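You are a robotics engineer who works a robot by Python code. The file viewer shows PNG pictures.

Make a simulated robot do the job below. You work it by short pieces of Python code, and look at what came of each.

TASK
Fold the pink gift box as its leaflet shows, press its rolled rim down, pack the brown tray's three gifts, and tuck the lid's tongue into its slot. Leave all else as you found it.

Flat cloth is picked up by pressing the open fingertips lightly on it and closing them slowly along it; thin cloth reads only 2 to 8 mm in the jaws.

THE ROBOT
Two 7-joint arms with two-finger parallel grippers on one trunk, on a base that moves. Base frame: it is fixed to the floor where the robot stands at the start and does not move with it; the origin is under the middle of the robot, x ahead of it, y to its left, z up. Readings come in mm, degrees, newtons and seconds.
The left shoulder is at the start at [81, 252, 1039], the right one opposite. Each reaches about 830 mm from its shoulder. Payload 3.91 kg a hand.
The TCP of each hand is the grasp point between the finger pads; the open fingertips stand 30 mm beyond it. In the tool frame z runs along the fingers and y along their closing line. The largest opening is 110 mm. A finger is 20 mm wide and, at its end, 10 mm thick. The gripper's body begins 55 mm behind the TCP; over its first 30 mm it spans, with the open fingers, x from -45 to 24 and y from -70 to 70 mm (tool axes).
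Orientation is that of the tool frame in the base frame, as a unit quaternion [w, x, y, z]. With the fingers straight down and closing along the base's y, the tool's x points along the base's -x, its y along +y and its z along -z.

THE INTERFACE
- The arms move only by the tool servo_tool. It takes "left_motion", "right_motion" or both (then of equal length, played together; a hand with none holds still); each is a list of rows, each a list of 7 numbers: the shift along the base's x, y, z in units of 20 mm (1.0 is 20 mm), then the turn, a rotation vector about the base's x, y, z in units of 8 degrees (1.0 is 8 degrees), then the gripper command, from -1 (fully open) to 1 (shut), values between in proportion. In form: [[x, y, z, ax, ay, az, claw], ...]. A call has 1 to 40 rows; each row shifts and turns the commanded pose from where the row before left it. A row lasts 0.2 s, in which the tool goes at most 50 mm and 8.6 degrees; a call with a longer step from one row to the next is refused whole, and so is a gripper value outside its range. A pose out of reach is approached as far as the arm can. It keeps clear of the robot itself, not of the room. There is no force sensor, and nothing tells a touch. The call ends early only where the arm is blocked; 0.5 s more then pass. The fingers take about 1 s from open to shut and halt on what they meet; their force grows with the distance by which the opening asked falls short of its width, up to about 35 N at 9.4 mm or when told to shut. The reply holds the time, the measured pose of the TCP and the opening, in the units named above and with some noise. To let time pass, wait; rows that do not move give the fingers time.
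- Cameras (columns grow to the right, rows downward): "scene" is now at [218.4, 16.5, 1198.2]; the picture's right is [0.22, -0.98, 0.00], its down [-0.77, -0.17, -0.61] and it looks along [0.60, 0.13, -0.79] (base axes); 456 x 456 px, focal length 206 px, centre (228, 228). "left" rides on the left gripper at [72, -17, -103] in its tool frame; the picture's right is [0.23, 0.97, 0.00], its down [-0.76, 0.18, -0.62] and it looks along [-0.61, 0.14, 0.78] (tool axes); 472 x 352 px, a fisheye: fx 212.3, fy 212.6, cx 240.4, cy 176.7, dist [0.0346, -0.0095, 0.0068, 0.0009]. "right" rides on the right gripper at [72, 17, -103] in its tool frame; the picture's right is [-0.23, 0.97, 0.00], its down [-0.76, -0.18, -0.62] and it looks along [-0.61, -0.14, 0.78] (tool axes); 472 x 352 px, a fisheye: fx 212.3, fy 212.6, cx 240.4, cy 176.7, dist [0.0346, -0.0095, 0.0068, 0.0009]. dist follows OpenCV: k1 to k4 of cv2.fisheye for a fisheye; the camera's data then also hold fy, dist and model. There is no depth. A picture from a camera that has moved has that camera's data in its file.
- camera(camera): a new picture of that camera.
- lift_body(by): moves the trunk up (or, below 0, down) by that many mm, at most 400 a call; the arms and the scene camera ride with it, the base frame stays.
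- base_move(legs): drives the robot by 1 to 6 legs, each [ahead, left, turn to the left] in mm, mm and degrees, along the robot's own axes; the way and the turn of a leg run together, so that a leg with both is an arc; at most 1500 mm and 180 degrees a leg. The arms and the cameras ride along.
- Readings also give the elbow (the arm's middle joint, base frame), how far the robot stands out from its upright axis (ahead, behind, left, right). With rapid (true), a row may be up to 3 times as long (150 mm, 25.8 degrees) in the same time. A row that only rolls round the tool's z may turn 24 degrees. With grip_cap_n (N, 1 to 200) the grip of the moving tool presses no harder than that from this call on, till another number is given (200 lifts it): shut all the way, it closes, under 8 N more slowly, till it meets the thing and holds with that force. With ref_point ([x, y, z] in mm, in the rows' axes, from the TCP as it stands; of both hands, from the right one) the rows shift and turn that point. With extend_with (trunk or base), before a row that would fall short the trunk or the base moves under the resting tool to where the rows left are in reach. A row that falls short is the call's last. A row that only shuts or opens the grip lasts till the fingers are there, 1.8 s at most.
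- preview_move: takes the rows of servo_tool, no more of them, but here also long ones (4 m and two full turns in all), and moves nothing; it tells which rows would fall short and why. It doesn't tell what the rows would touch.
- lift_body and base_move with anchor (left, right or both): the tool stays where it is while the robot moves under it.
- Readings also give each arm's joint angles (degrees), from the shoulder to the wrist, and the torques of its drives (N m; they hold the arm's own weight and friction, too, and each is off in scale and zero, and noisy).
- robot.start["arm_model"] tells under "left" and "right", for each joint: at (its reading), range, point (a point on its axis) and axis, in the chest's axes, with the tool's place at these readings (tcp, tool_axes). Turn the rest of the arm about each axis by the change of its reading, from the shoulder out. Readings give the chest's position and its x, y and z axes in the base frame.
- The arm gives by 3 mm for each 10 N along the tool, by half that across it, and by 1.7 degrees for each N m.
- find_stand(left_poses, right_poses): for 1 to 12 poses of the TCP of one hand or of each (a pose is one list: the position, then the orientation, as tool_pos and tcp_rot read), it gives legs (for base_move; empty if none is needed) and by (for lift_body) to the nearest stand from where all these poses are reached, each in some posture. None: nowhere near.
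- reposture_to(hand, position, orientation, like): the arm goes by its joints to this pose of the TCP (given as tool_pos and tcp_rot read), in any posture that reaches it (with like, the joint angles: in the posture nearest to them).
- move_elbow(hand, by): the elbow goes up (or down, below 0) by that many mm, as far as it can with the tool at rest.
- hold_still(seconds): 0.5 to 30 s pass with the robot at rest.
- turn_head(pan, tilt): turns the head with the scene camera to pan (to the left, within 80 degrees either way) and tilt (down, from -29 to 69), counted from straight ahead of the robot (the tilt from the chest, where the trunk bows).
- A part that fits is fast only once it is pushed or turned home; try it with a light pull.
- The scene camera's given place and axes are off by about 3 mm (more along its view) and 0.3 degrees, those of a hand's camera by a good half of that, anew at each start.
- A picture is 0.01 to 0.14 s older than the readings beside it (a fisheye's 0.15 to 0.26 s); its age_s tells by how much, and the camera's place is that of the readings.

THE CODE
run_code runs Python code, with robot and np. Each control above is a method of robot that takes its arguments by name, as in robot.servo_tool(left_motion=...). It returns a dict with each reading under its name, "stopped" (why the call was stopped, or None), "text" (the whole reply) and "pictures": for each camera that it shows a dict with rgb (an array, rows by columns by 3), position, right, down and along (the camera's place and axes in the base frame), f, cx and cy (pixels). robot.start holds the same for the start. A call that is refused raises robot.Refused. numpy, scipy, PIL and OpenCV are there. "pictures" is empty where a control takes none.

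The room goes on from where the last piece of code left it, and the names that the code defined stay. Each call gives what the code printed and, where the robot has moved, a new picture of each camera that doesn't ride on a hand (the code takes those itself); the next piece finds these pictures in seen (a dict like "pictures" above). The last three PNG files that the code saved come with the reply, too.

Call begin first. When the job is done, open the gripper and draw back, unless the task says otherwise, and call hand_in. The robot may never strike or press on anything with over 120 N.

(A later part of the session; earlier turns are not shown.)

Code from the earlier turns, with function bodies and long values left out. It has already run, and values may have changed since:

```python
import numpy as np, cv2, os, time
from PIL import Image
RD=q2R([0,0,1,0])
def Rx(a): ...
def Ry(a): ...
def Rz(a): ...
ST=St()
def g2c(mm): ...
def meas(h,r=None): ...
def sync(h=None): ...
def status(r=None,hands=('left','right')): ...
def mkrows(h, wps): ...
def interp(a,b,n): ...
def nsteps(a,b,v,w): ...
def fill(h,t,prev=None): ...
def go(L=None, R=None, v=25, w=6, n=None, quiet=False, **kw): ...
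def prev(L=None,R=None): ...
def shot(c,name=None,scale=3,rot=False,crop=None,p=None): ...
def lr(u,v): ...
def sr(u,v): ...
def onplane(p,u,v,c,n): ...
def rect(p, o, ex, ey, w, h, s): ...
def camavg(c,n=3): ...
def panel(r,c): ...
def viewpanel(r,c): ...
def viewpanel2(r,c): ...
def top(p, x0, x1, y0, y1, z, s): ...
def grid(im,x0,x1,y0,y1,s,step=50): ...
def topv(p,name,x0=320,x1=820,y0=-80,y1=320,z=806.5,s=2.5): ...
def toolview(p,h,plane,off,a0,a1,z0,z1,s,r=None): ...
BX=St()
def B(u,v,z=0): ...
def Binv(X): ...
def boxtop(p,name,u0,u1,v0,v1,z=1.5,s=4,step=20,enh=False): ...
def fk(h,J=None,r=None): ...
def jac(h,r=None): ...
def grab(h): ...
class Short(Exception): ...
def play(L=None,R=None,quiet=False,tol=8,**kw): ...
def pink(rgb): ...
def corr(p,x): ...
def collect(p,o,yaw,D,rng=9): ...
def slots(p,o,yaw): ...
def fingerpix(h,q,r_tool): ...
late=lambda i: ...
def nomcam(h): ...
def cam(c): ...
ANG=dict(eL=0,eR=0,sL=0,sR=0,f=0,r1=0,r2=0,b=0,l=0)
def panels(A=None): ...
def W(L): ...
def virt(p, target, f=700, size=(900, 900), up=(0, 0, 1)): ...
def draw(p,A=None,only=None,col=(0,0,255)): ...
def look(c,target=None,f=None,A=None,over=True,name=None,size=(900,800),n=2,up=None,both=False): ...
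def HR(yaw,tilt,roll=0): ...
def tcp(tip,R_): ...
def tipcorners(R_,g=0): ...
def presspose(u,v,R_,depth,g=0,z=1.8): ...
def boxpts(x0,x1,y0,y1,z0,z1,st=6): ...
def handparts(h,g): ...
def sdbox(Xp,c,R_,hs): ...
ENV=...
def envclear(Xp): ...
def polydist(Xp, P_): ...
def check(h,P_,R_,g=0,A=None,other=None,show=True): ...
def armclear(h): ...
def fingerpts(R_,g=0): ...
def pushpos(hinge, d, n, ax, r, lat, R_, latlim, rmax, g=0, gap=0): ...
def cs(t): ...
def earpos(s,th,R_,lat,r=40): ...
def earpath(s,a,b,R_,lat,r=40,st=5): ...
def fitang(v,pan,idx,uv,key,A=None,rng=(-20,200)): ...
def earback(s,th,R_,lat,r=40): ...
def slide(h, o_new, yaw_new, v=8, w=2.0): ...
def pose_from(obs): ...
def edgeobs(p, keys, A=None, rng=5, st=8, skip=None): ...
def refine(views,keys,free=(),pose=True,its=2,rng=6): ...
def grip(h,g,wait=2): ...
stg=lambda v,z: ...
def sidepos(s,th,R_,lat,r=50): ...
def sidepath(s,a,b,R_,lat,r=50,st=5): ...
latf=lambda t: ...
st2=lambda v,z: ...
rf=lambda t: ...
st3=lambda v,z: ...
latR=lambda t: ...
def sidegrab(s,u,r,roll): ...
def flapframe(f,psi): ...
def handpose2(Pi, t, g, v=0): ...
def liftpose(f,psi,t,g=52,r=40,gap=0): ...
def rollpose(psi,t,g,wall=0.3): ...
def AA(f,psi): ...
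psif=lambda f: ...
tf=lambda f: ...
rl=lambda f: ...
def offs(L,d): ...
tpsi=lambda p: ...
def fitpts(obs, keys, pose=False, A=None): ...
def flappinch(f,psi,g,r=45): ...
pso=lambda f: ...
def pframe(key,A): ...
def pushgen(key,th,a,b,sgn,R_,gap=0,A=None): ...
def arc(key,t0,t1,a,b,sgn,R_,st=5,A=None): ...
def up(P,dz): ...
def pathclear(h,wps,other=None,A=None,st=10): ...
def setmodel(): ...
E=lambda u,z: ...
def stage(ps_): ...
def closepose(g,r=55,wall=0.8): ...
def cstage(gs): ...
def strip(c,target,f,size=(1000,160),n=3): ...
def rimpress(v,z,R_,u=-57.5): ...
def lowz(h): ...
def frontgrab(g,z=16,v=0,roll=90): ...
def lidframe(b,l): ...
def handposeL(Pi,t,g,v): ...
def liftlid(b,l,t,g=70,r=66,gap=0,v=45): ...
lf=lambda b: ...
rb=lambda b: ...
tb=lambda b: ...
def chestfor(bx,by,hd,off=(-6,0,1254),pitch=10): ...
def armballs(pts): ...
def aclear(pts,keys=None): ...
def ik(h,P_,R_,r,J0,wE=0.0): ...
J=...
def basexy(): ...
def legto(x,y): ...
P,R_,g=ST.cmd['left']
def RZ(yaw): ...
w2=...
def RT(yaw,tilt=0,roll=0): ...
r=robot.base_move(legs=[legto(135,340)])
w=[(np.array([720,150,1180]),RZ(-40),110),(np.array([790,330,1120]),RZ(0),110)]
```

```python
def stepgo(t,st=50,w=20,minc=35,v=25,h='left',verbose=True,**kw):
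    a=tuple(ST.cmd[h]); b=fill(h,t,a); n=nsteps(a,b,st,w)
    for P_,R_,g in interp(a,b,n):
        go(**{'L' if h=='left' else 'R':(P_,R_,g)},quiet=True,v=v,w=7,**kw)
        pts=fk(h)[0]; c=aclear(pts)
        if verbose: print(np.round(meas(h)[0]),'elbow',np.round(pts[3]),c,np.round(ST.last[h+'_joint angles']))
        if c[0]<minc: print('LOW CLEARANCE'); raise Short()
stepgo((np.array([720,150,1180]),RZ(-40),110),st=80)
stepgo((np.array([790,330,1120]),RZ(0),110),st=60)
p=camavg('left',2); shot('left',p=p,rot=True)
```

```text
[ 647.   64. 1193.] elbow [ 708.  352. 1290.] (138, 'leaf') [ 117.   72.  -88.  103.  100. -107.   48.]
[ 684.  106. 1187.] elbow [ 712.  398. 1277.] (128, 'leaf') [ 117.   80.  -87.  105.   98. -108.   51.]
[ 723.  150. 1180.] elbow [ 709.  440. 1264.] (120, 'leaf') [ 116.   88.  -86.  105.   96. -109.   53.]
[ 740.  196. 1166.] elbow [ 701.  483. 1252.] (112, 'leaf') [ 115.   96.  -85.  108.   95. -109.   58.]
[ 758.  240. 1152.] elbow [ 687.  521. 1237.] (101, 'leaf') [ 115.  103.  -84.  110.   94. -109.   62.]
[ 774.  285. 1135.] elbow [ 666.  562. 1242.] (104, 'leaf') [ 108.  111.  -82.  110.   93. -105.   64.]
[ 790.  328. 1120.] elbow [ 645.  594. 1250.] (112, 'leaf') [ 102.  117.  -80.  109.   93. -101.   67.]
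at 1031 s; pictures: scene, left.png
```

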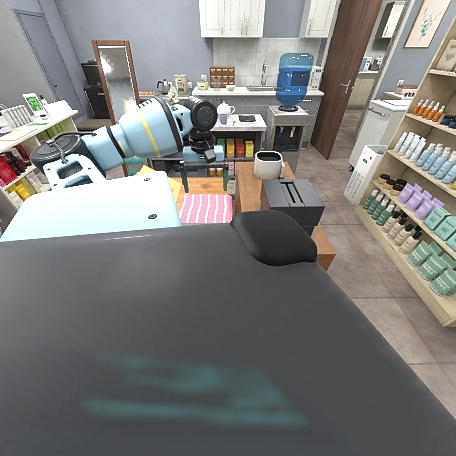

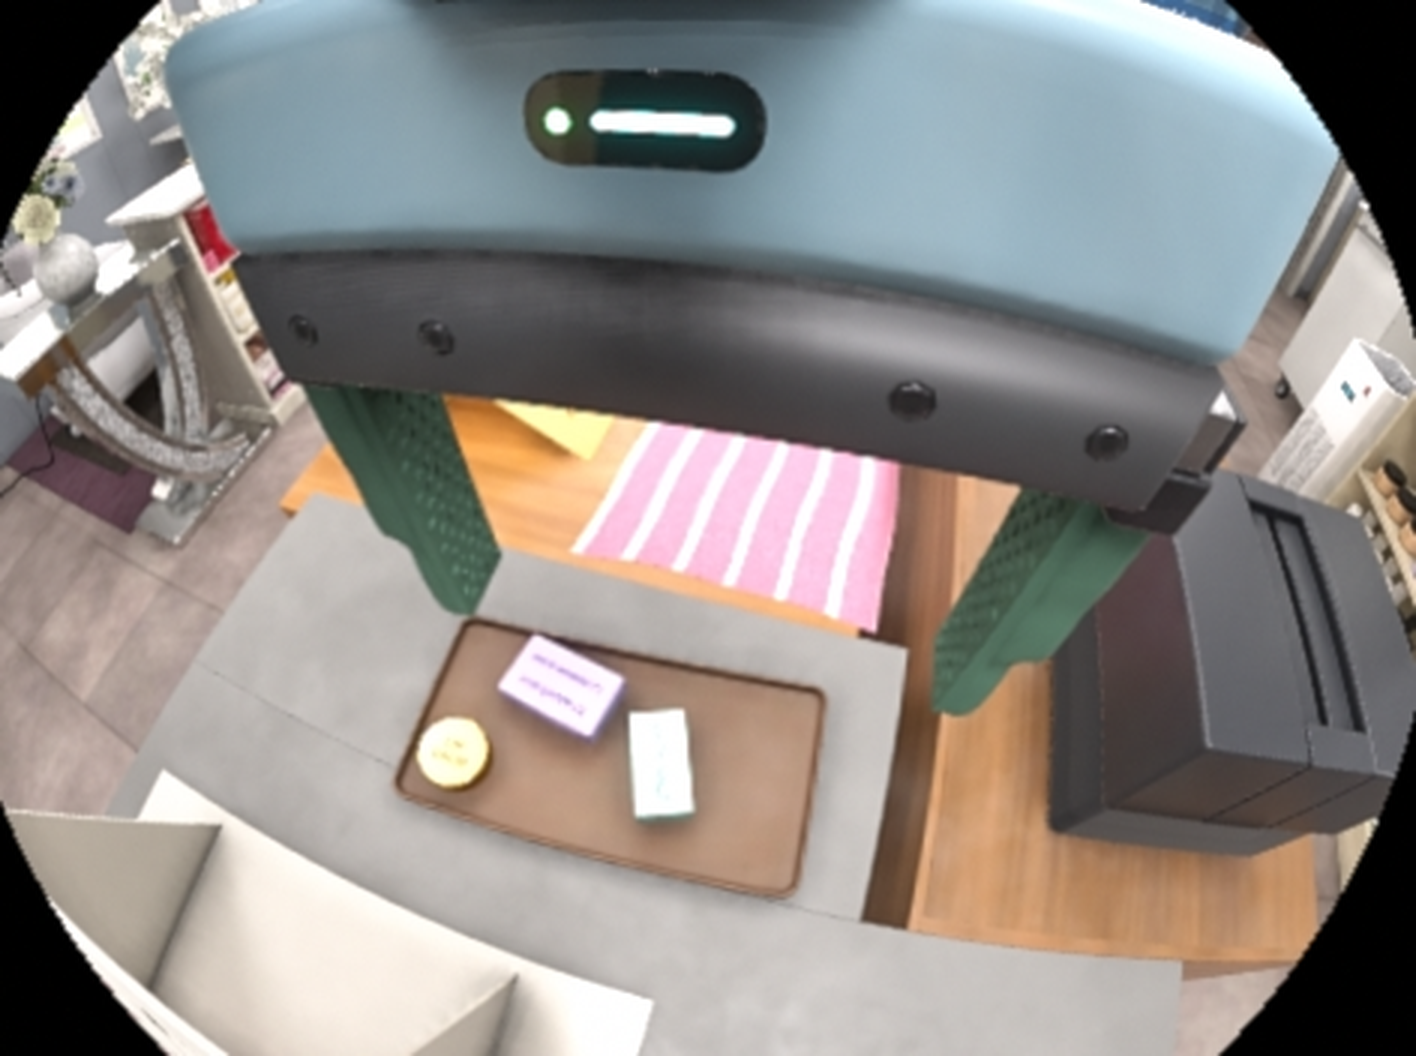

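```python
GV=[p]
stepgo((np.array([840,330,1000]),RZ(0),110),st=45)
robot.hold_still(seconds=0.5); GV.append(camavg('left',3))
stepgo((np.array([860,430,980]),RZ(0),110),st=45)
robot.hold_still(seconds=0.5); GV.append(camavg('left',3))
ims=[grid(top(q,740,960,240,560,828,3),740,960,240,560,3) for q in GV[1:]]
Image.fromarray(np.vstack(ims)).save('g.png')
shot('left',p=GV[-1],rot=True)
```

```text
[ 807.  330. 1080.] elbow [ 647.  591. 1251.] (113, 'leaf') [100. 117. -86. 106.  91. -94.  64.]
[ 824.  328. 1040.] elbow [ 652.  584. 1247.] (109, 'leaf') [100. 115. -93. 102.  89. -87.  62.]
[ 841.  329. 1000.] elbow [ 660.  573. 1247.] (107, 'leaf') [ 99. 113. -99.  97.  89. -80.  59.]
[848. 362. 994.] elbow [ 648.  592. 1244.] (102, 'leaf') [ 101.  116. -102.   95.   89.  -79.   54.]
[855. 397. 986.] elbow [ 638.  606. 1245.] (98, 'leaf') [ 100.  119. -103.   93.   89.  -77.   49.]
[862. 430. 979.] elbow [ 627.  617. 1241.] (92, 'leaf') [ 100.  122. -104.   91.   90.  -76.   44.]
at 1037 s; pictures: scene, g.png, left.png
```

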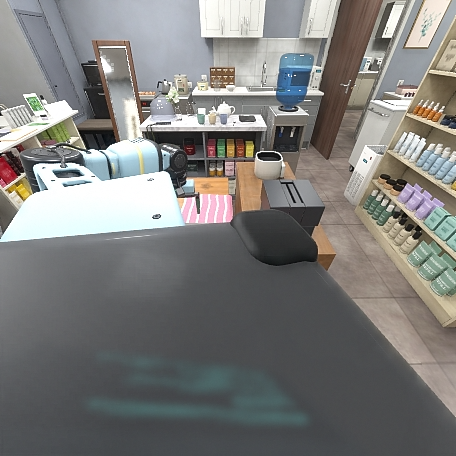

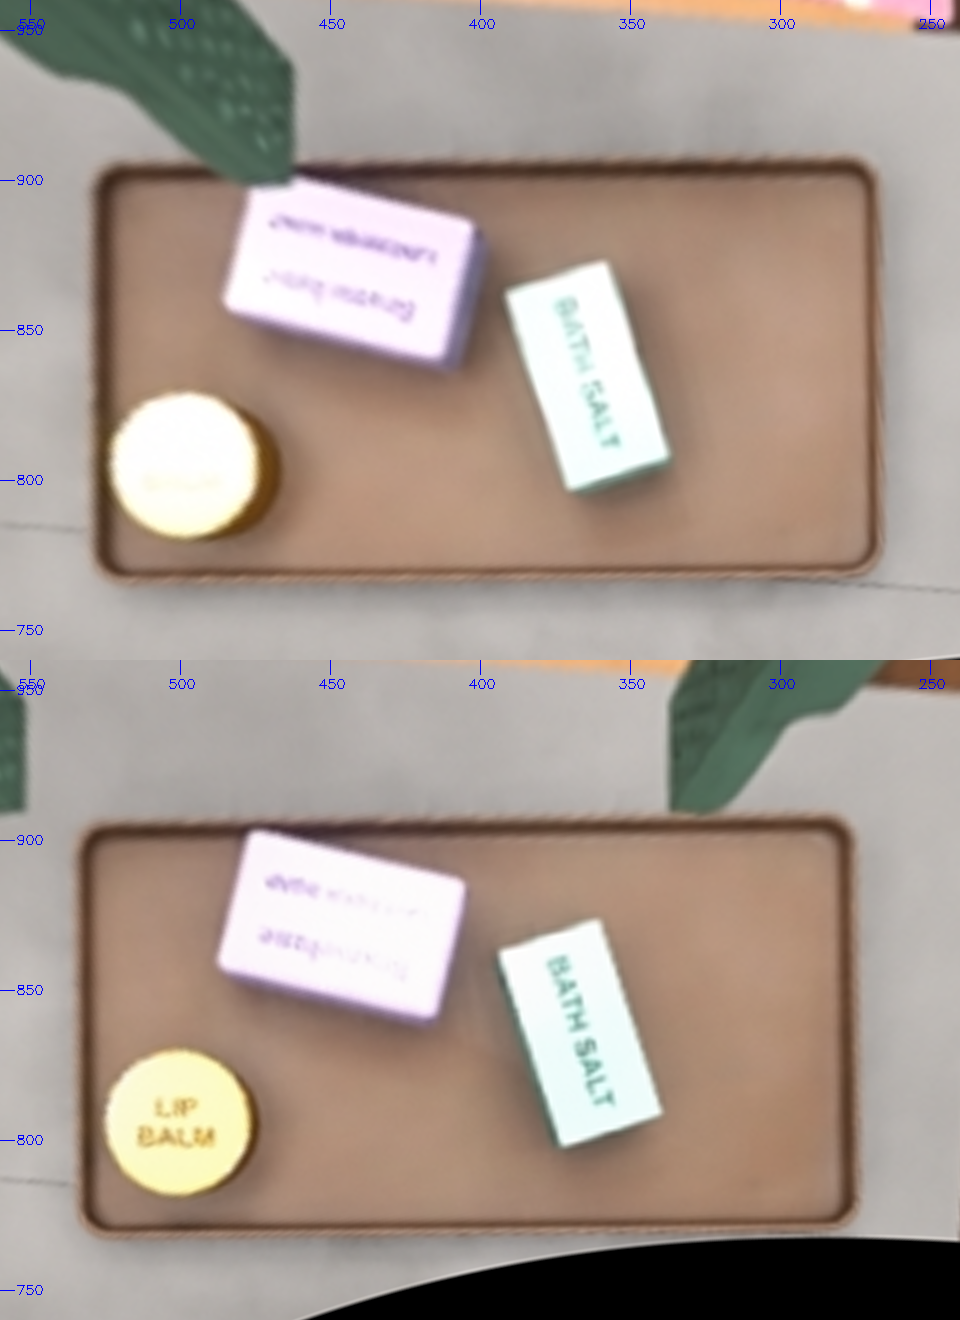

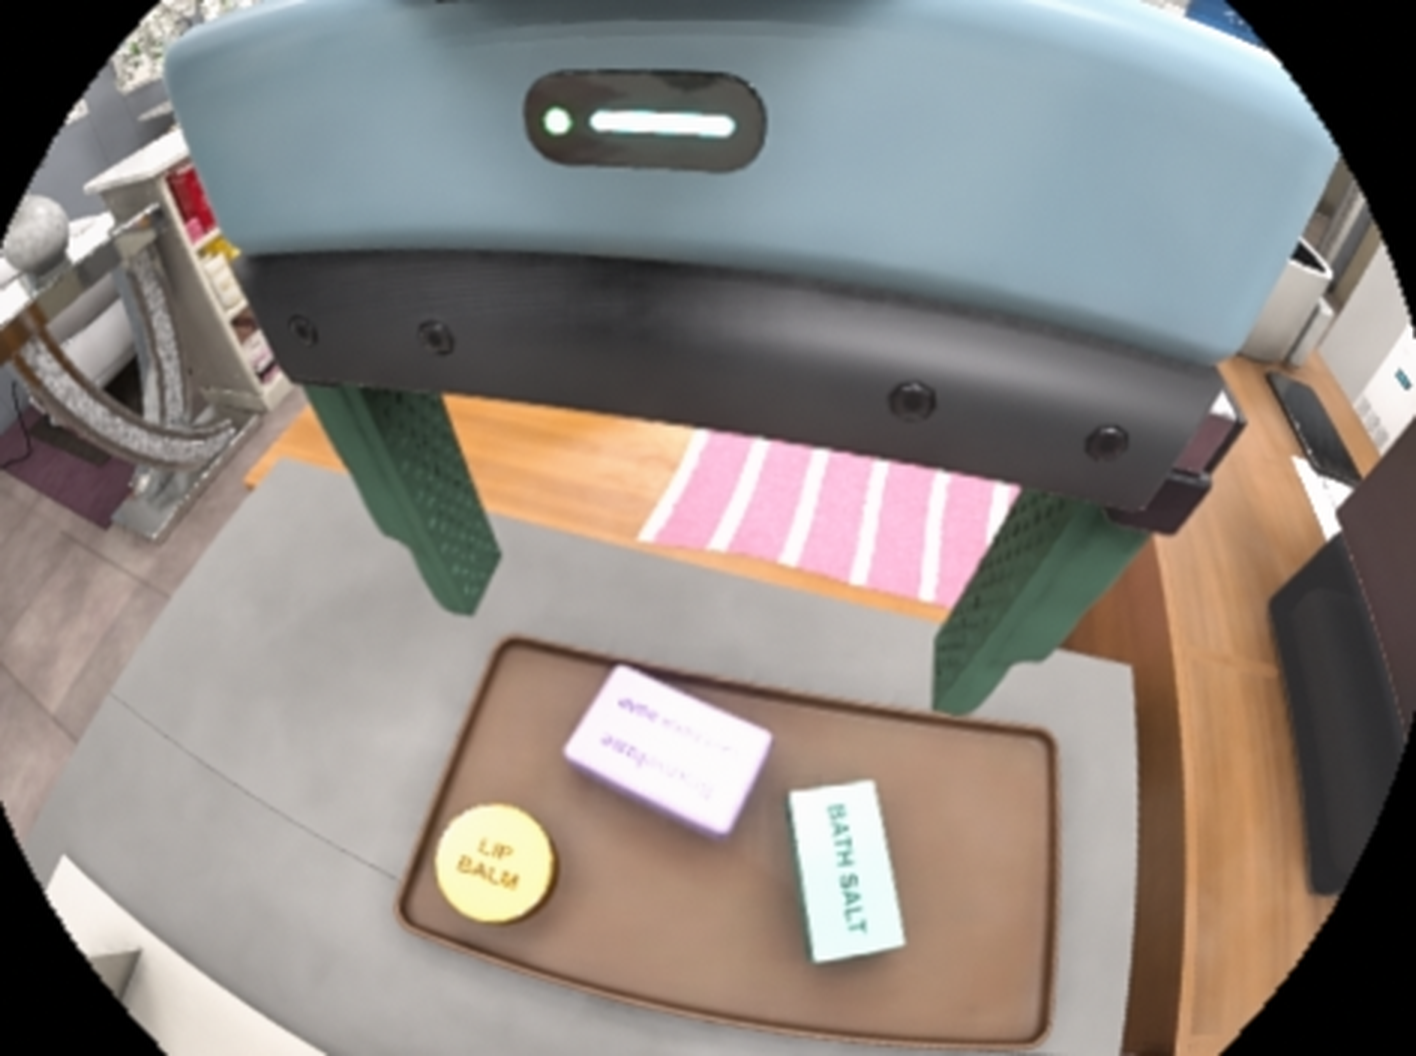

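```python
stepgo((np.array([860,520,910]),RZ(0),110),st=35)
robot.hold_still(seconds=0.5); GV.append(camavg('left',3))
stepgo((np.array([850,300,910]),RZ(0),110),st=45)
robot.hold_still(seconds=0.5); GV.append(camavg('left',3))
ims=[grid(top(q,740,960,240,560,824,3),740,960,240,560,3) for q in GV[3:]]
Image.fromarray(np.vstack(ims)).save('g.png')
for q in GV: print(q['position'])
```

```text
[861. 452. 962.] elbow [ 620.  625. 1239.] (81, 'leaf') [ 100.  124. -107.   90.   90.  -74.   41.]
[862. 476. 945.] elbow [ 614.  631. 1236.] (69, 'leaf') [ 101.  125. -110.   88.   90.  -71.   38.]
[861. 496. 928.] elbow [ 609.  635. 1228.] (57, 'leaf') [ 103.  126. -114.   85.   90.  -69.   34.]
[861. 519. 908.] elbow [ 605.  639. 1223.] (46, 'leaf') [ 104.  127. -117.   82.   90.  -66.   31.]
[860. 476. 910.] elbow [ 620.  624. 1226.] (52, 'leaf') [ 104.  123. -118.   86.   89.  -66.   38.]
[856. 430. 909.] elbow [ 635.  607. 1224.] (57, 'leaf') [ 105.  119. -118.   88.   88.  -66.   44.]
[855. 387. 908.] elbow [ 652.  584. 1223.] (63, 'leaf') [ 106.  115. -119.   89.   88.  -67.   50.]
[854. 344. 909.] elbow [ 669.  558. 1226.] (71, 'leaf') [ 106.  109. -120.   89.   88.  -66.   55.]
[850. 299. 911.] elbow [ 684.  528. 1226.] (77, 'leaf') [ 106.  104. -119.   88.   90.  -66.   60.]
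[ 720.4  314.2 1223.2]
[ 769.7  315.1 1103.4]
[ 791.4  416.3 1082.2]
[ 789.8  505.5 1012.4]
[ 780.3  285.2 1012.1]
at 1045 s; pictures: scene, g.png
```

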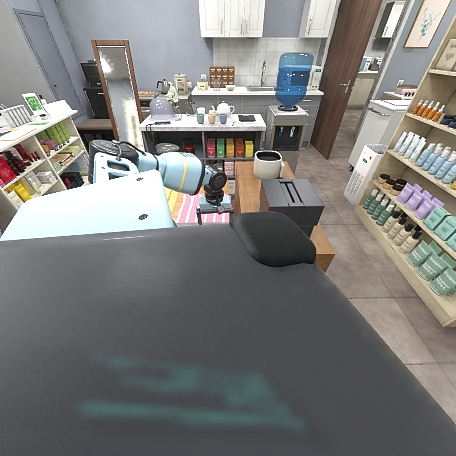

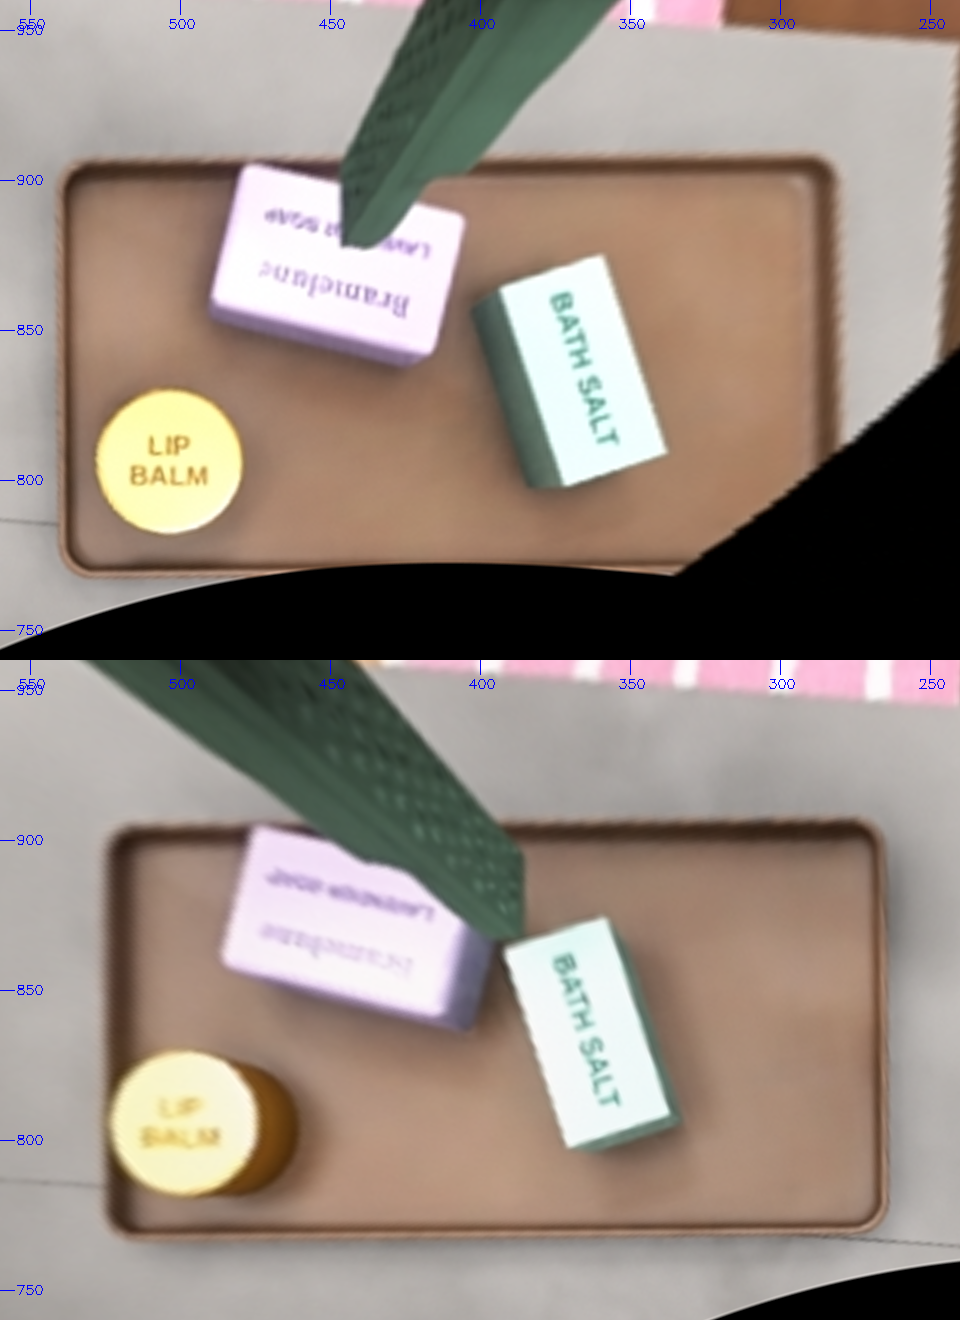

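```python
GF={'green':(np.array([836.5,365.0]),17.5,(69,35.5),823),'purple':(np.array([875,446.3]),77,(77,49),821),'yellow':(np.array([806.7,503.7]),0,(49,49),820)}
Pg=np.array([836.5,365,838.])
Pb=B(30,20,35)
print(Pb)
w=[(up(Pg,80),RZ(-72.5),84),(Pg,RZ(-72.5),84),(up(Pg,150),RZ(-72.5),84),(np.array([740,220,1060]),RZ(-150),84),(np.array([600,120,1060]),RZ(-220),84),(up(Pb,180),RZ(-273.9),84),(Pb,RZ(-273.9),84)]
r=prev(L=w)
print({k:v for k,v in r.items() if k!='text'})
r0=ST.last
J=np.array(r0['left_joint angles'])
for P_,R_,g in w:
    J,e,pts=ik('left',P_,R_,r0,J); print(np.round(J),round(e,1),np.round(pts[3]),aclear(pts))
check('left',Pb,RZ(86.1),76)
print(ANG)
```

```text
[471.3 128.4 835.7]
Traceback (most recent call last):
  File "code104", line 6, in <module>
    r=prev(L=w)
  File "code3", line 73, in prev
    c=fill(h,t,c); out.append(c)
  File "code3", line 38, in fill
    return (np.array(t[0],float) if t[0] is not None else c[0].copy(), t[1] if t[1] is not None else c[1], t[2] if t[2] is not None else c[2])
            ~~~~~~~~^^^^^^^^^^^^
ValueError: setting an array element with a sequence. The requested array has an inhomogeneous shape after 1 dimensions. The detected shape was (3,) + inhomogeneous part.
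at 1045 s; pictures: none, as the robot has not moved
```

```python
Zv=np.array([0,0,1.])
w=[(Pg+80*Zv,RZ(-72.5),84),(Pg,RZ(-72.5),84),(Pg+150*Zv,RZ(-72.5),84),(np.array([740,220,1060]),RZ(-150),84),(np.array([600,120,1060]),RZ(-220),84),(Pb+180*Zv,RZ(-273.9),84),(Pb,RZ(-273.9),84)]
r=prev(L=w)
r0=ST.last
J=np.array(r0['left_joint angles'])
for P_,R_,g in w:
    J,e,pts=ik('left',P_,R_,r0,J); print(np.round(J),round(e,1),np.round(pts[3]),aclear(pts))
check('left',Pb,RZ(86.1),76)
print(ANG)
```

```text
every row is in reach
[ 103.  114. -115.   95.   87.  -67.  -16.] 0.0 [ 654.  582. 1230.] (62, 'leaf')
[ 104.  106. -132.   87.   92.  -51.  -17.] 0.0 [ 676.  544. 1222.] (44, 'leaf')
[ 101.  118. -101.   99.   88.  -78.  -17.] 0.0 [ 643.  597. 1241.] (93, 'leaf')
[105. 103. -92. 114.  90. -92. -64.] 0.0 [ 687.  524. 1242.] (105, 'leaf')
[ 104.   83.  -93.  125.   91.  -90. -103.] 0.0 [ 714.  407. 1249.] (106, 'leaf')
[  99.   68.  -97.  139.   83.  -85. -128.] 0.0 [ 707.  325. 1237.] (98, 'leaf')
[  78.   60. -108.  124.   57.  -67. -127.] 0.0 [ 690.  298. 1163.] (38, 'leaf')
tip:table 5.0 [('base', 3.2), ('sL', 13.1)] | fing:table 35.0 [('sL', 9.1), ('b', 27.3)] | body:table 90.0 [('l', 11.7), ('sL', 20.4)] | cam:table 132.0 [] | wrist:table 145.0 []
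{'eL': 90, 'eR': 90, 'sL': 90, 'sR': 90, 'f': 90, 'r1': 90, 'r2': 90, 'b': 70.7760565086358, 'l': 1.5}
at 1045 s; pictures: scene
```

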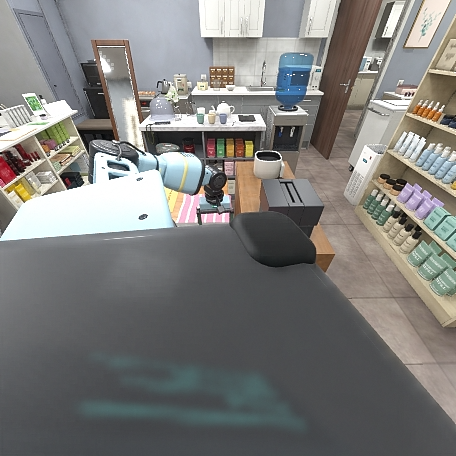

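```python
def fine(P_,R_,g=None,h='left',tol=0.7,it=2):
    for i in range(it):
        p_,Rm,_=meas(h); e=P_-p_
        if np.linalg.norm(e)<tol or np.linalg.norm(e)>6: break
        go(**{'L' if h=='left' else 'R':(ST.cmd[h][0]+e,R_,g)},quiet=True)
    print('fine err',np.round(meas(h)[0]-P_,1),'open',meas(h)[2],aclear(fk(h)[0]))
def giftpts(k,z=None):
    c,a,(l,w_),zt=GF[k]; z=zt if z is None else z
    if k=='yellow':
        t=np.radians(np.arange(0,360,15)); return np.c_[c[0]+l/2*np.cos(t),c[1]+l/2*np.sin(t),np.full(len(t),z)]
    return np.array([np.r_[c,z]+Rz(a)@np.array([s*l/2,t*w_/2,0]) for s,t in((1,1),(1,-1),(-1,-1),(-1,1))])
import cv2
def gview(k,name='g',s=5,half=70,p=None):
    p=p or camavg('left',2); c,a,_,zt=GF[k]
    x0,x1,y0,y1=c[0]-half,c[0]+half,c[1]-half,c[1]+half
    im=np.ascontiguousarray(top(p,x0,x1,y0,y1,zt,s))
    X=giftpts(k); q=np.c_[(y1-X[:,1])*s,(x1-X[:,0])*s]
    cv2.polylines(im,[np.round(q).astype(np.int32)],True,(255,0,0),1)
    P_,R_,g=meas('left')
    for sg in(1,-1):
        F=np.array([P_+R_@np.array([x,sg*y,30]) for x,y in((-10,g/2),(10,g/2),(10,g/2+10),(-10,g/2+10))])
        cv2.polylines(im,[np.round(np.c_[(y1-F[:,1])*s,(x1-F[:,0])*s]).astype(np.int32)],True,(0,0,255),1)
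    Image.fromarray(im).save(name+'.png'); return p
stepgo((Pg+60*Zv,RZ(-72.5),84),st=45,w=25)
stepgo((Pg+30*Zv,RZ(-72.5),84),st=30)
fine(Pg+30*Zv,RZ(-72.5)); robot.hold_still(seconds=0.5)
p=gview('green'); shot('left',p=p,rot=True)
```

```text
[846. 321. 904.] elbow [ 677.  544. 1225.] (70, 'leaf') [ 108.  106. -124.   89.   88.  -65.   34.]
[842. 343. 902.] elbow [ 668.  559. 1227.] (63, 'leaf') [ 106.  109. -122.   90.   88.  -64.    8.]
[838. 363. 898.] elbow [ 659.  575. 1224.] (56, 'leaf') [ 106.  113. -121.   92.   87.  -64.  -17.]
[840. 363. 866.] elbow [ 668.  560. 1223.] (49, 'leaf') [ 106.  110. -127.   89.   89.  -58.  -17.]
fine err [-1.2  0.6  0.3] open 83.9 (48, 'leaf')
at 1052 s; pictures: scene, g.png, left.png
```

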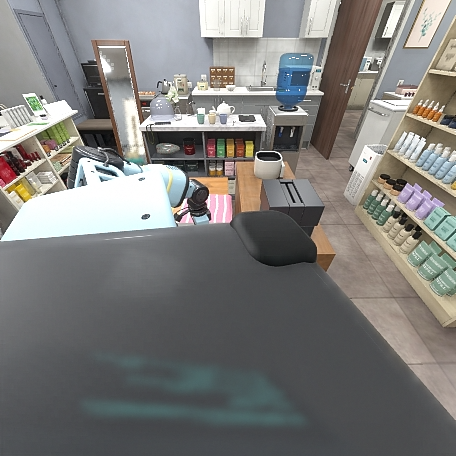

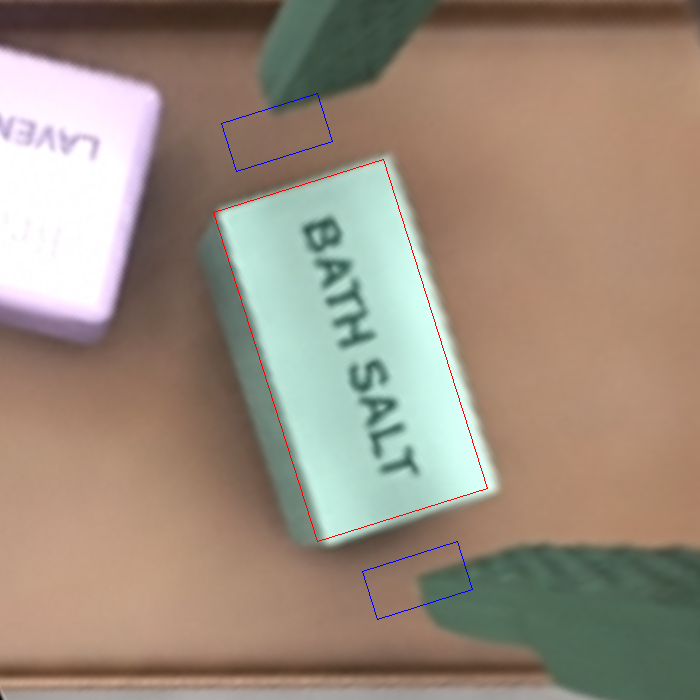

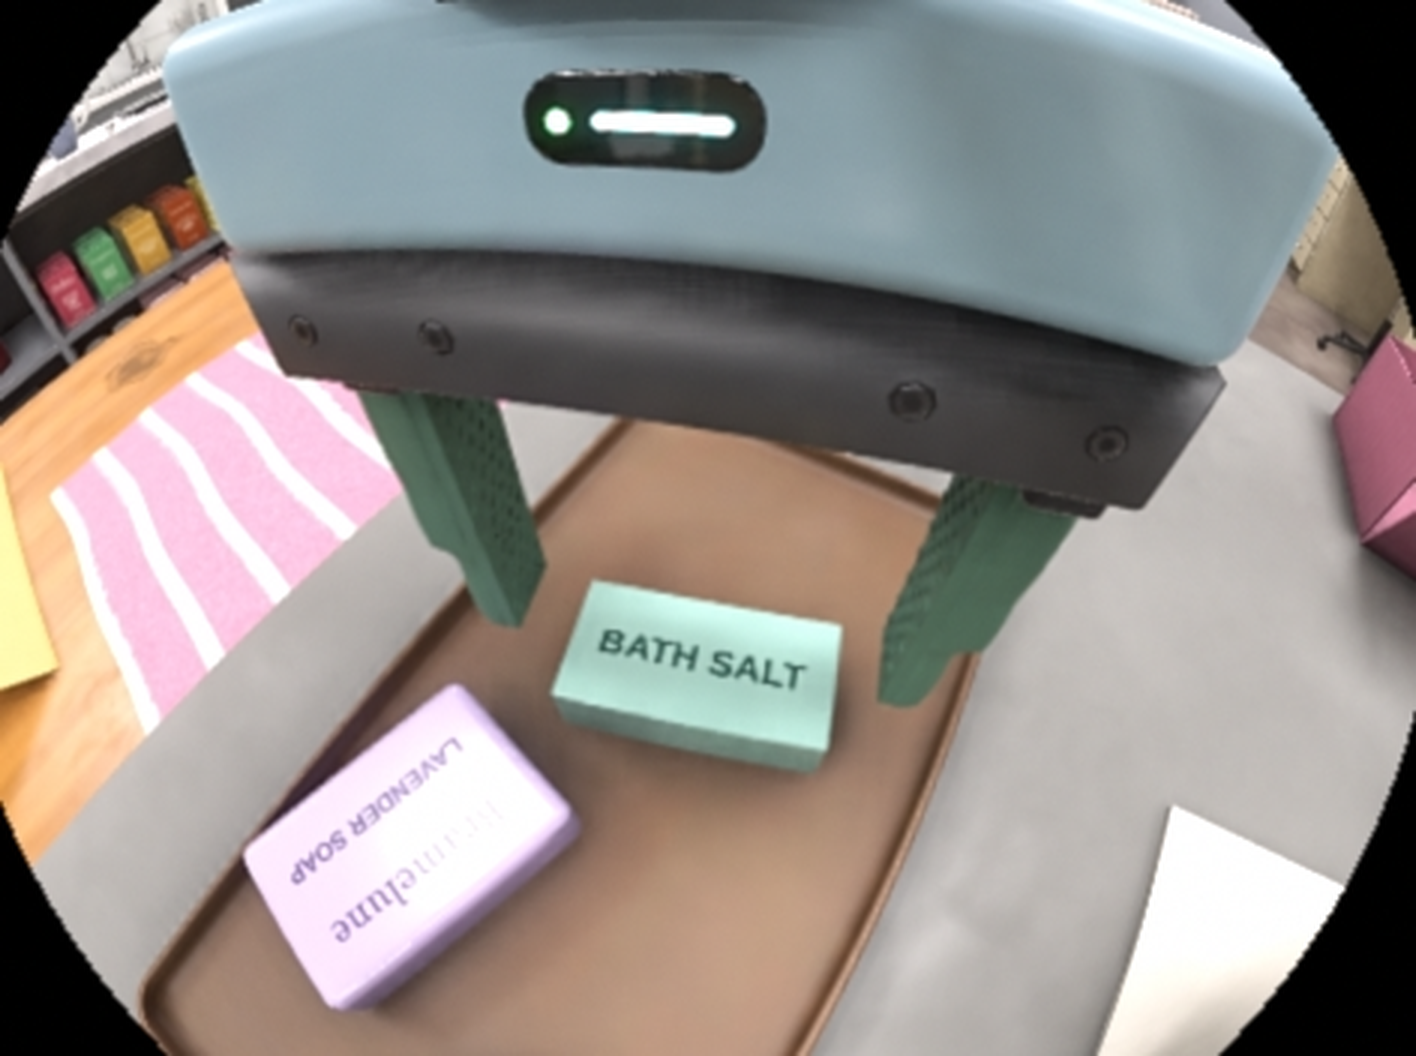

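```python
Pg=np.array([836.7,364.5,838.])
go(L=(ST.cmd['left'][0]-29*Zv,None,84),v=8,quiet=True)
fine(Pg,RZ(-72.5),tol=1.0,it=1)
print(meas('left')[0])
play(L=[(ST.cmd['left'][0],RZ(-72.5),0)]*2,grip_cap_n=14)
zg=meas('left')[0][2]; print('grasp z',zg)
go(L=(ST.cmd['left'][0]+40*Zv,None,0),v=8)
robot.hold_still(seconds=0.5)
p=cam('left'); shot('left',p=p,rot=True)
```

```text
fine err [1.1 1.7 0.4] open 83.9 (48, 'leaf')
[837.8 366.2 838.4]
left pos [837.7 365.  839.4] err [ 1.1 -0.9  0.1] roterr [ 0.1  0.1 -0.1] open 69.4 J [ 102.  104. -133.   85.   94.  -49.  -18.]
clock 1054.9 stopped None
grasp z 839.4
left pos [837.9 365.7 878.2] err [ 1.3 -0.2 -1.1] roterr [-0.1  0.1 -0.1] open 69.4 J [ 100.  109. -123.   90.   90.  -57.  -17.]
clock 1056.2 stopped None
at 1057 s; pictures: scene, left.png
```

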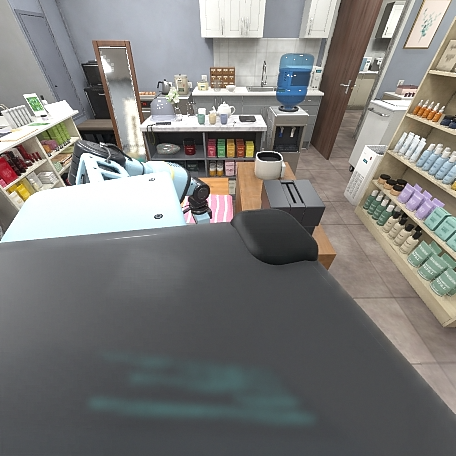

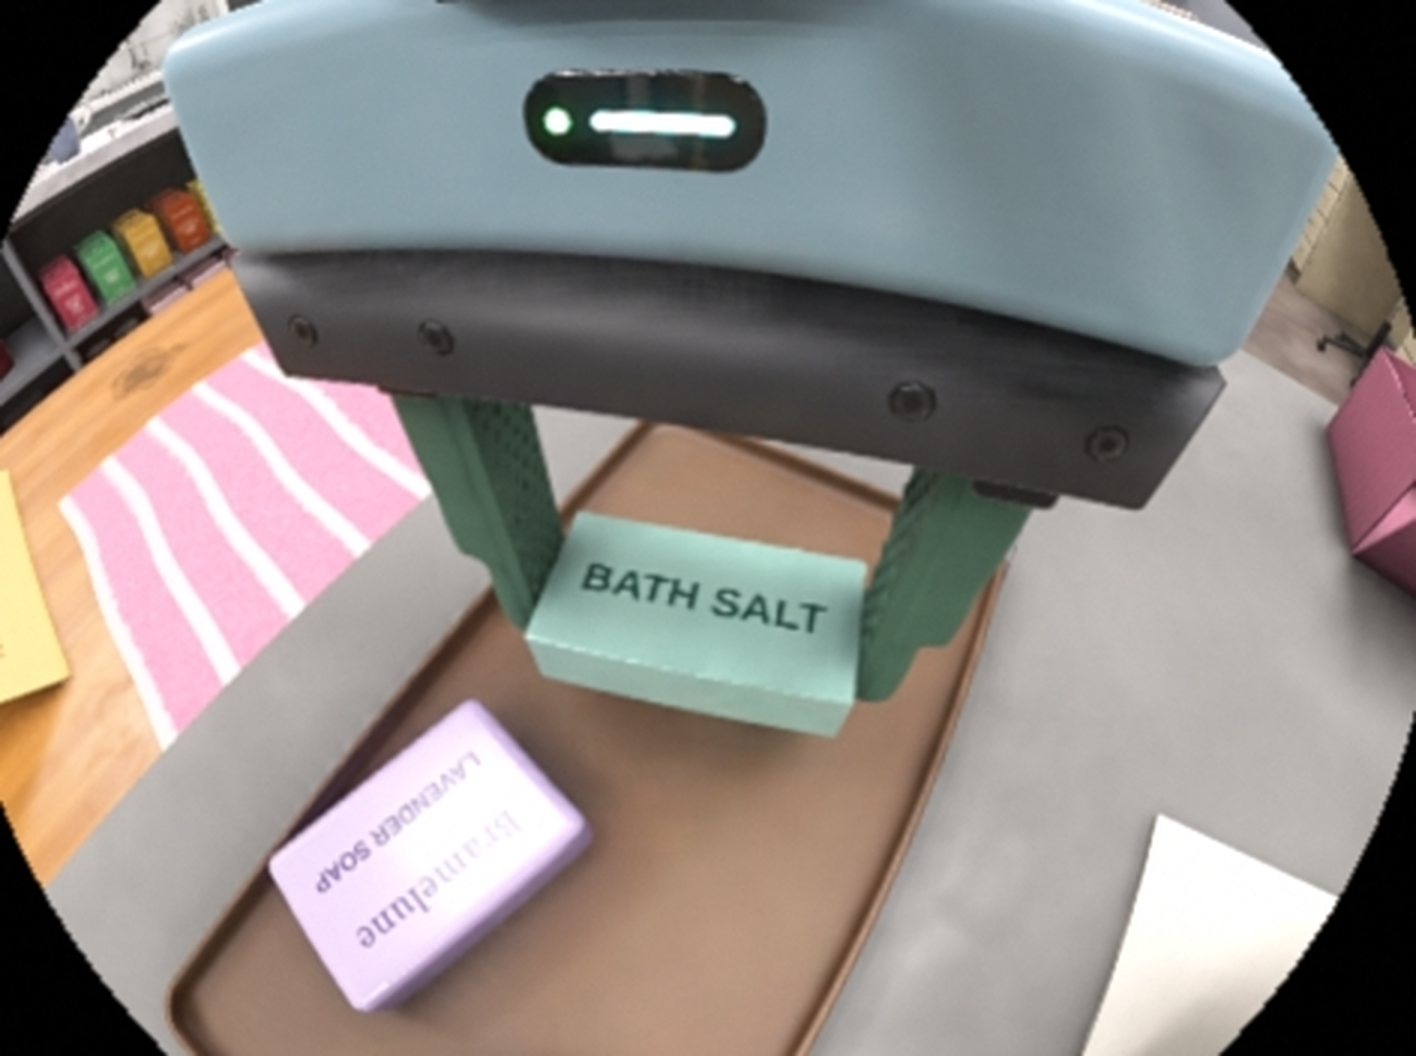

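```python
def tobox(P0,yaw0,uv,yawb=-273.9,g=0):
    stepgo((np.r_[P0[:2],990],RZ(yaw0),g),st=60,verbose=False)
    stepgo((np.array([750,230,1040]),RZ((2*yaw0+yawb)/3),g),st=80,w=40,verbose=False)
    stepgo((np.array([620,110,1040]),RZ((yaw0+2*yawb)/3),g),st=80,w=40,verbose=False)
    stepgo((B(uv[0]-25,uv[1],215),RZ(yawb),g),st=80,w=40)
tobox(Pg,-72.5,(27,20))
stepgo((B(0,15,140),RZ(-273.9),0),st=40)
robot.hold_still(seconds=0.5)
v=look('left',target=B(0,0,20),f=450,both=True,size=(800,750),up=(0,1,0))
```

```text
[ 546.  103. 1030.] elbow [ 712.  365. 1241.] (102, 'leaf') [  95.   75.  -91.  128.   85.  -86. -112.]
[ 470.   99. 1017.] elbow [ 701.  304. 1235.] (98, 'leaf') [  96.   64.  -95.  133.   83.  -85. -130.]
[473.  99. 978.] elbow [ 700.  303. 1224.] (90, 'leaf') [  94.   64.  -99.  131.   78.  -81. -130.]
[476.  98. 942.] elbow [ 698.  300. 1208.] (79, 'leaf') [  89.   63. -101.  129.   72.  -77. -131.]
at 1072 s; pictures: scene, left.png
```

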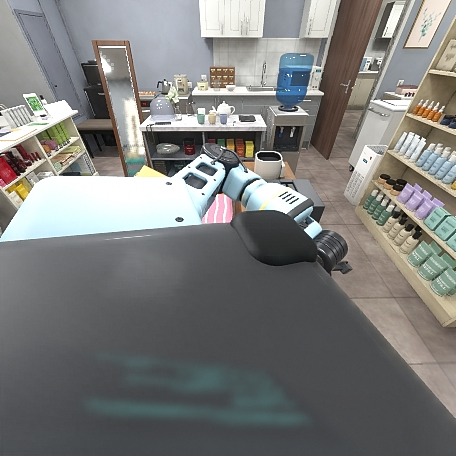

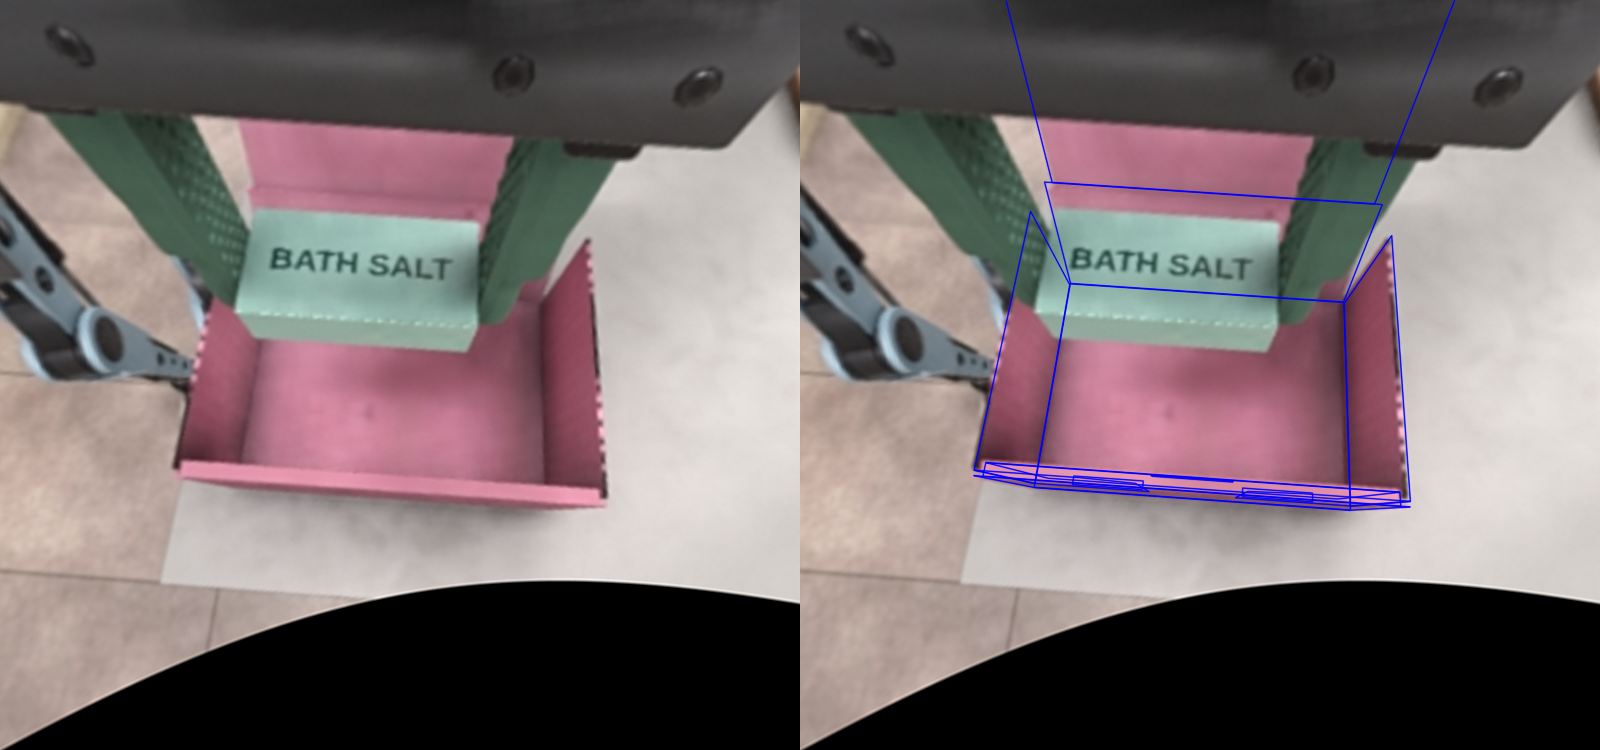

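```python
def setlidenv():
    L_=W(panels(ANG)['l']); c=L_.mean(0); U,S,Vt=np.linalg.svd(L_-c); Rl=Vt.T
    hs=np.abs((L_-c)@Rl).max(0)+np.array([0,0,2.]); ENV['lid']=(c,Rl,hs); print(np.round(c),np.round(hs))
setlidenv()
Rb=RZ(-273.9)
stepgo((B(27,20,95),Rb,0),st=30,minc=12)
stepgo((B(27,20,55),Rb,0),st=20,minc=12,v=10)
fine(B(27,20,55),Rb,tol=1.2,it=1)
check('left',meas('left')[0],meas('left')[1],70)
robot.hold_still(seconds=0.5)
v=look('left',target=B(10,10,10),f=400,both=True,size=(800,750),up=(0,1,0))
```

```text
[496. 202. 943.] [78. 85.  2.]
[474. 112. 917.] elbow [ 698.  305. 1199.] (41, 'lid') [  86.   63. -103.  129.   68.  -75. -129.]
[472. 125. 896.] elbow [ 698.  310. 1189.] (19, 'lid') [  83.   64. -104.  130.   64.  -73. -128.]
[472. 124. 876.] elbow [ 695.  307. 1181.] (5, 'lid') [  80.   62. -105.  127.   62.  -71. -128.]
LOW CLEARANCE
Traceback (most recent call last):
  File "code109", line 7, in <module>
    stepgo((B(27,20,55),Rb,0),st=20,minc=12,v=10)
    ~~~~~~^^^^^^^^^^^^^^^^^^^^^^^^^^^^^^^^^^^^^^^
  File "code101", line 7, in stepgo
    if c[0]<minc: print('LOW CLEARANCE'); raise Short()
                                          ^^^^^^^^^^^^^
Short
at 1074 s; pictures: scene
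```

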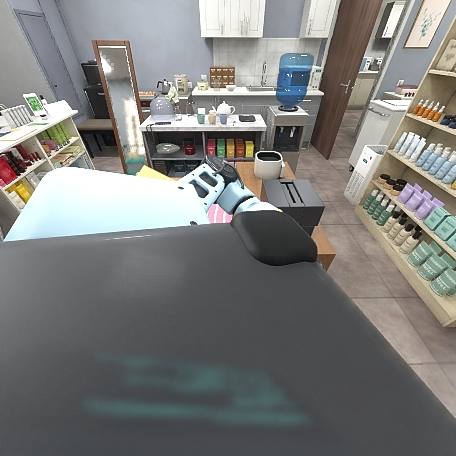

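```python
def setlidenv():
    L_=W(panels(ANG)['l']); c=L_.mean(0); U,S,Vt=np.linalg.svd(L_-c); Rl=Vt.T
    Q=(L_-c)@Rl; c=c+Rl@((Q.max(0)+Q.min(0))/2); hs=(Q.max(0)-Q.min(0))/2+np.array([0,0,2.]); ENV['lid']=(c,Rl,hs); print(np.round(c),np.round(hs))
setlidenv(); print(aclear(fk('left')[0]))
r=robot.move_elbow(hand='left',by=50); ST.last=r; print(r['text'][:420]); print(aclear(fk('left')[0]))
stepgo((B(27,20,55),Rb,0),st=20,minc=12,v=10)
fine(B(27,20,55),Rb,tol=1.2,it=1)
check('left',meas('left')[0],meas('left')[1],70)
robot.hold_still(seconds=0.5)
v=look('left',target=B(10,10,10),f=400,both=True,size=(800,750),up=(0,1,0))
```

```text
[496. 194. 918.] [78. 58.  2.]
(45, 'lid')
clock: 1075.4
left_tool_pos: [471.8, 124.1, 876.5]
left_tcp_rot: [0.0, -0.683, 0.731, 0.0]
left_opening: 69.4
left_joint angles: [99.4, 57.3, -128.1, 127.1, 64.0, -60.3, -122.2]
left_joint torques: [11.63, 0.2, 5.17, 1.74, -0.04, 0.16, 0.02]
left_elbow: [688.2, 271.7, 1228.9]
right_tool_pos: [-11.8, -193.6, 1200.8]
right_tcp_rot: [0.001, 0.458, 0.889, -0.003]
right_opening: 109.1
right_joint angles: [117.1, 47.0, -90
(62, 'lid')
[472. 124. 857.] elbow [ 688.  271. 1210.] (43, 'lid') [  94.   57. -125.  125.   61.  -60. -122.]
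fine err [ 0.4 -0.3 -0.2] open 69.4 (42, 'lid')
tip:table 24.8 [('sL', 16.5), ('base', 23.0)] | fing:lid 40.6 [('sL', 12.5)] | body:lid 19.7 [('l', 20.8)] | cam:lid 108.5 [] | wrist:lid 43.2 []
at 1077 s; pictures: scene, left.png
```

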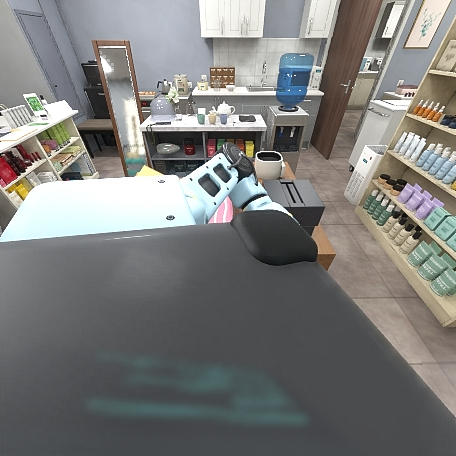

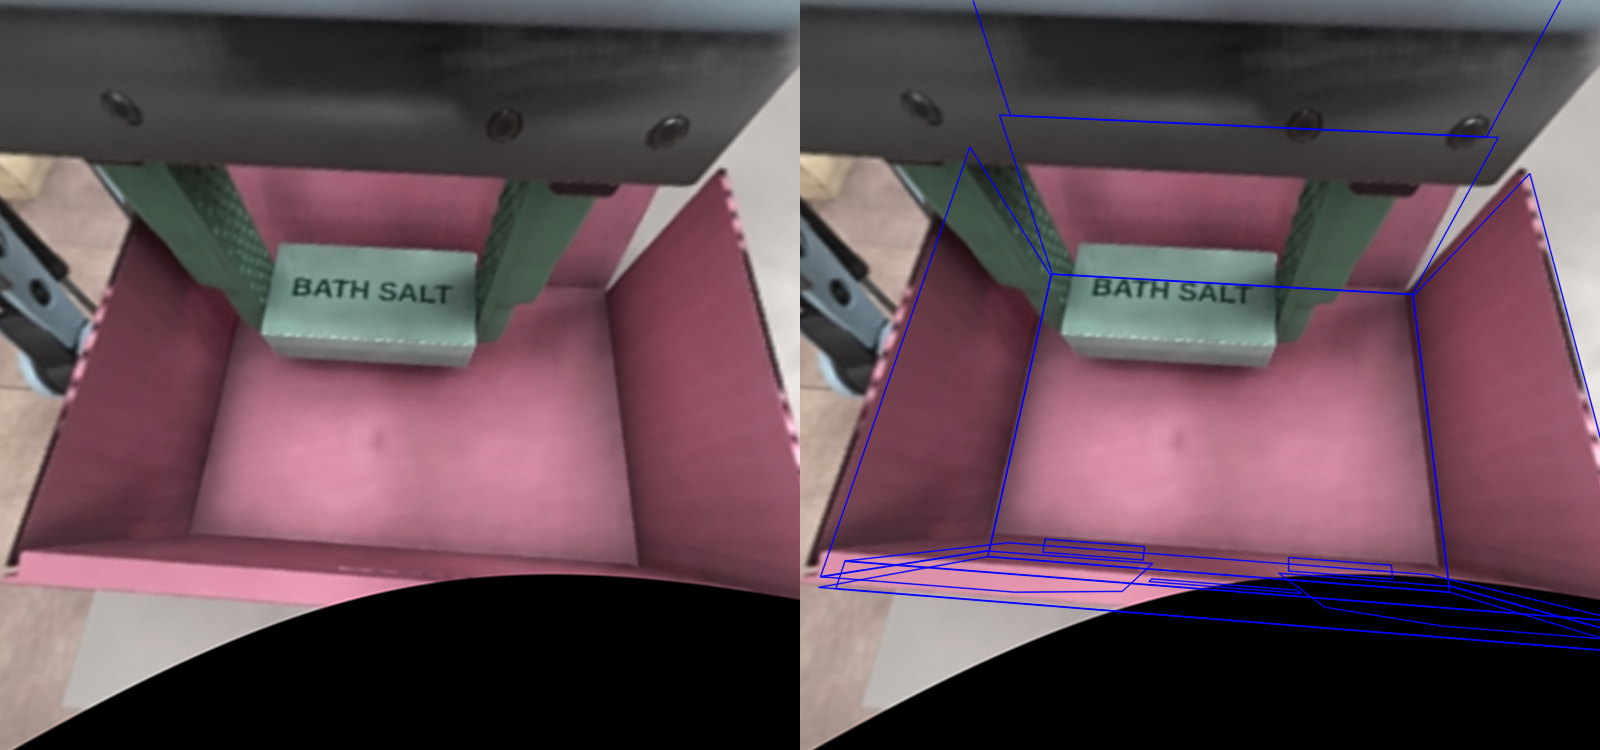

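```python
BX.o=B(2.2,0,0); setlidenv(); print(BX.o)
def setdown(uv,zrel,Rb,gopen):
    T=B(uv[0],uv[1],zrel); off=ST.cmd['left'][0]-meas('left')[0]
    go(L=(T+off+4*Zv,Rb,0),v=6,quiet=True); print(np.round(Binv(meas('left')[0]),1),aclear(fk('left')[0]))
    off=ST.cmd['left'][0]-meas('left')[0]
    go(L=(T+off,Rb,0),n=3,quiet=True); print(np.round(Binv(meas('left')[0]),1),aclear(fk('left')[0]))
    play(L=[(ST.cmd['left'][0],Rb,gopen)]*3)
    go(L=(ST.cmd['left'][0]+30*Zv,Rb,gopen),v=8,quiet=True)
    go(L=(B(min(uv[0],10),uv[1],125),Rb,gopen),v=15,quiet=True)
    robot.hold_still(seconds=0.5)
setdown((28,20),35.7,Rb,77)
v=look('left',target=B(0,0,10),f=550,both=True,size=(800,750),up=(0,1,0))
```

```text
[496. 196. 918.] [78. 58.  2.]
[489.4  99.3 800.7]
[27.9 18.8 39.4] (30, 'lid')
[28.9 20.9 36.4] (27, 'lid')
left pos [470.1 129.3 837.5] err [ 1.4 -1.   1.8] roterr [ 0.1 -0.1 -0.1] open 77.2 J [  91.   56. -126.  123.   58.  -59. -121.]
clock 1079.8 stopped None
at 1083 s; pictures: scene, left.png
```

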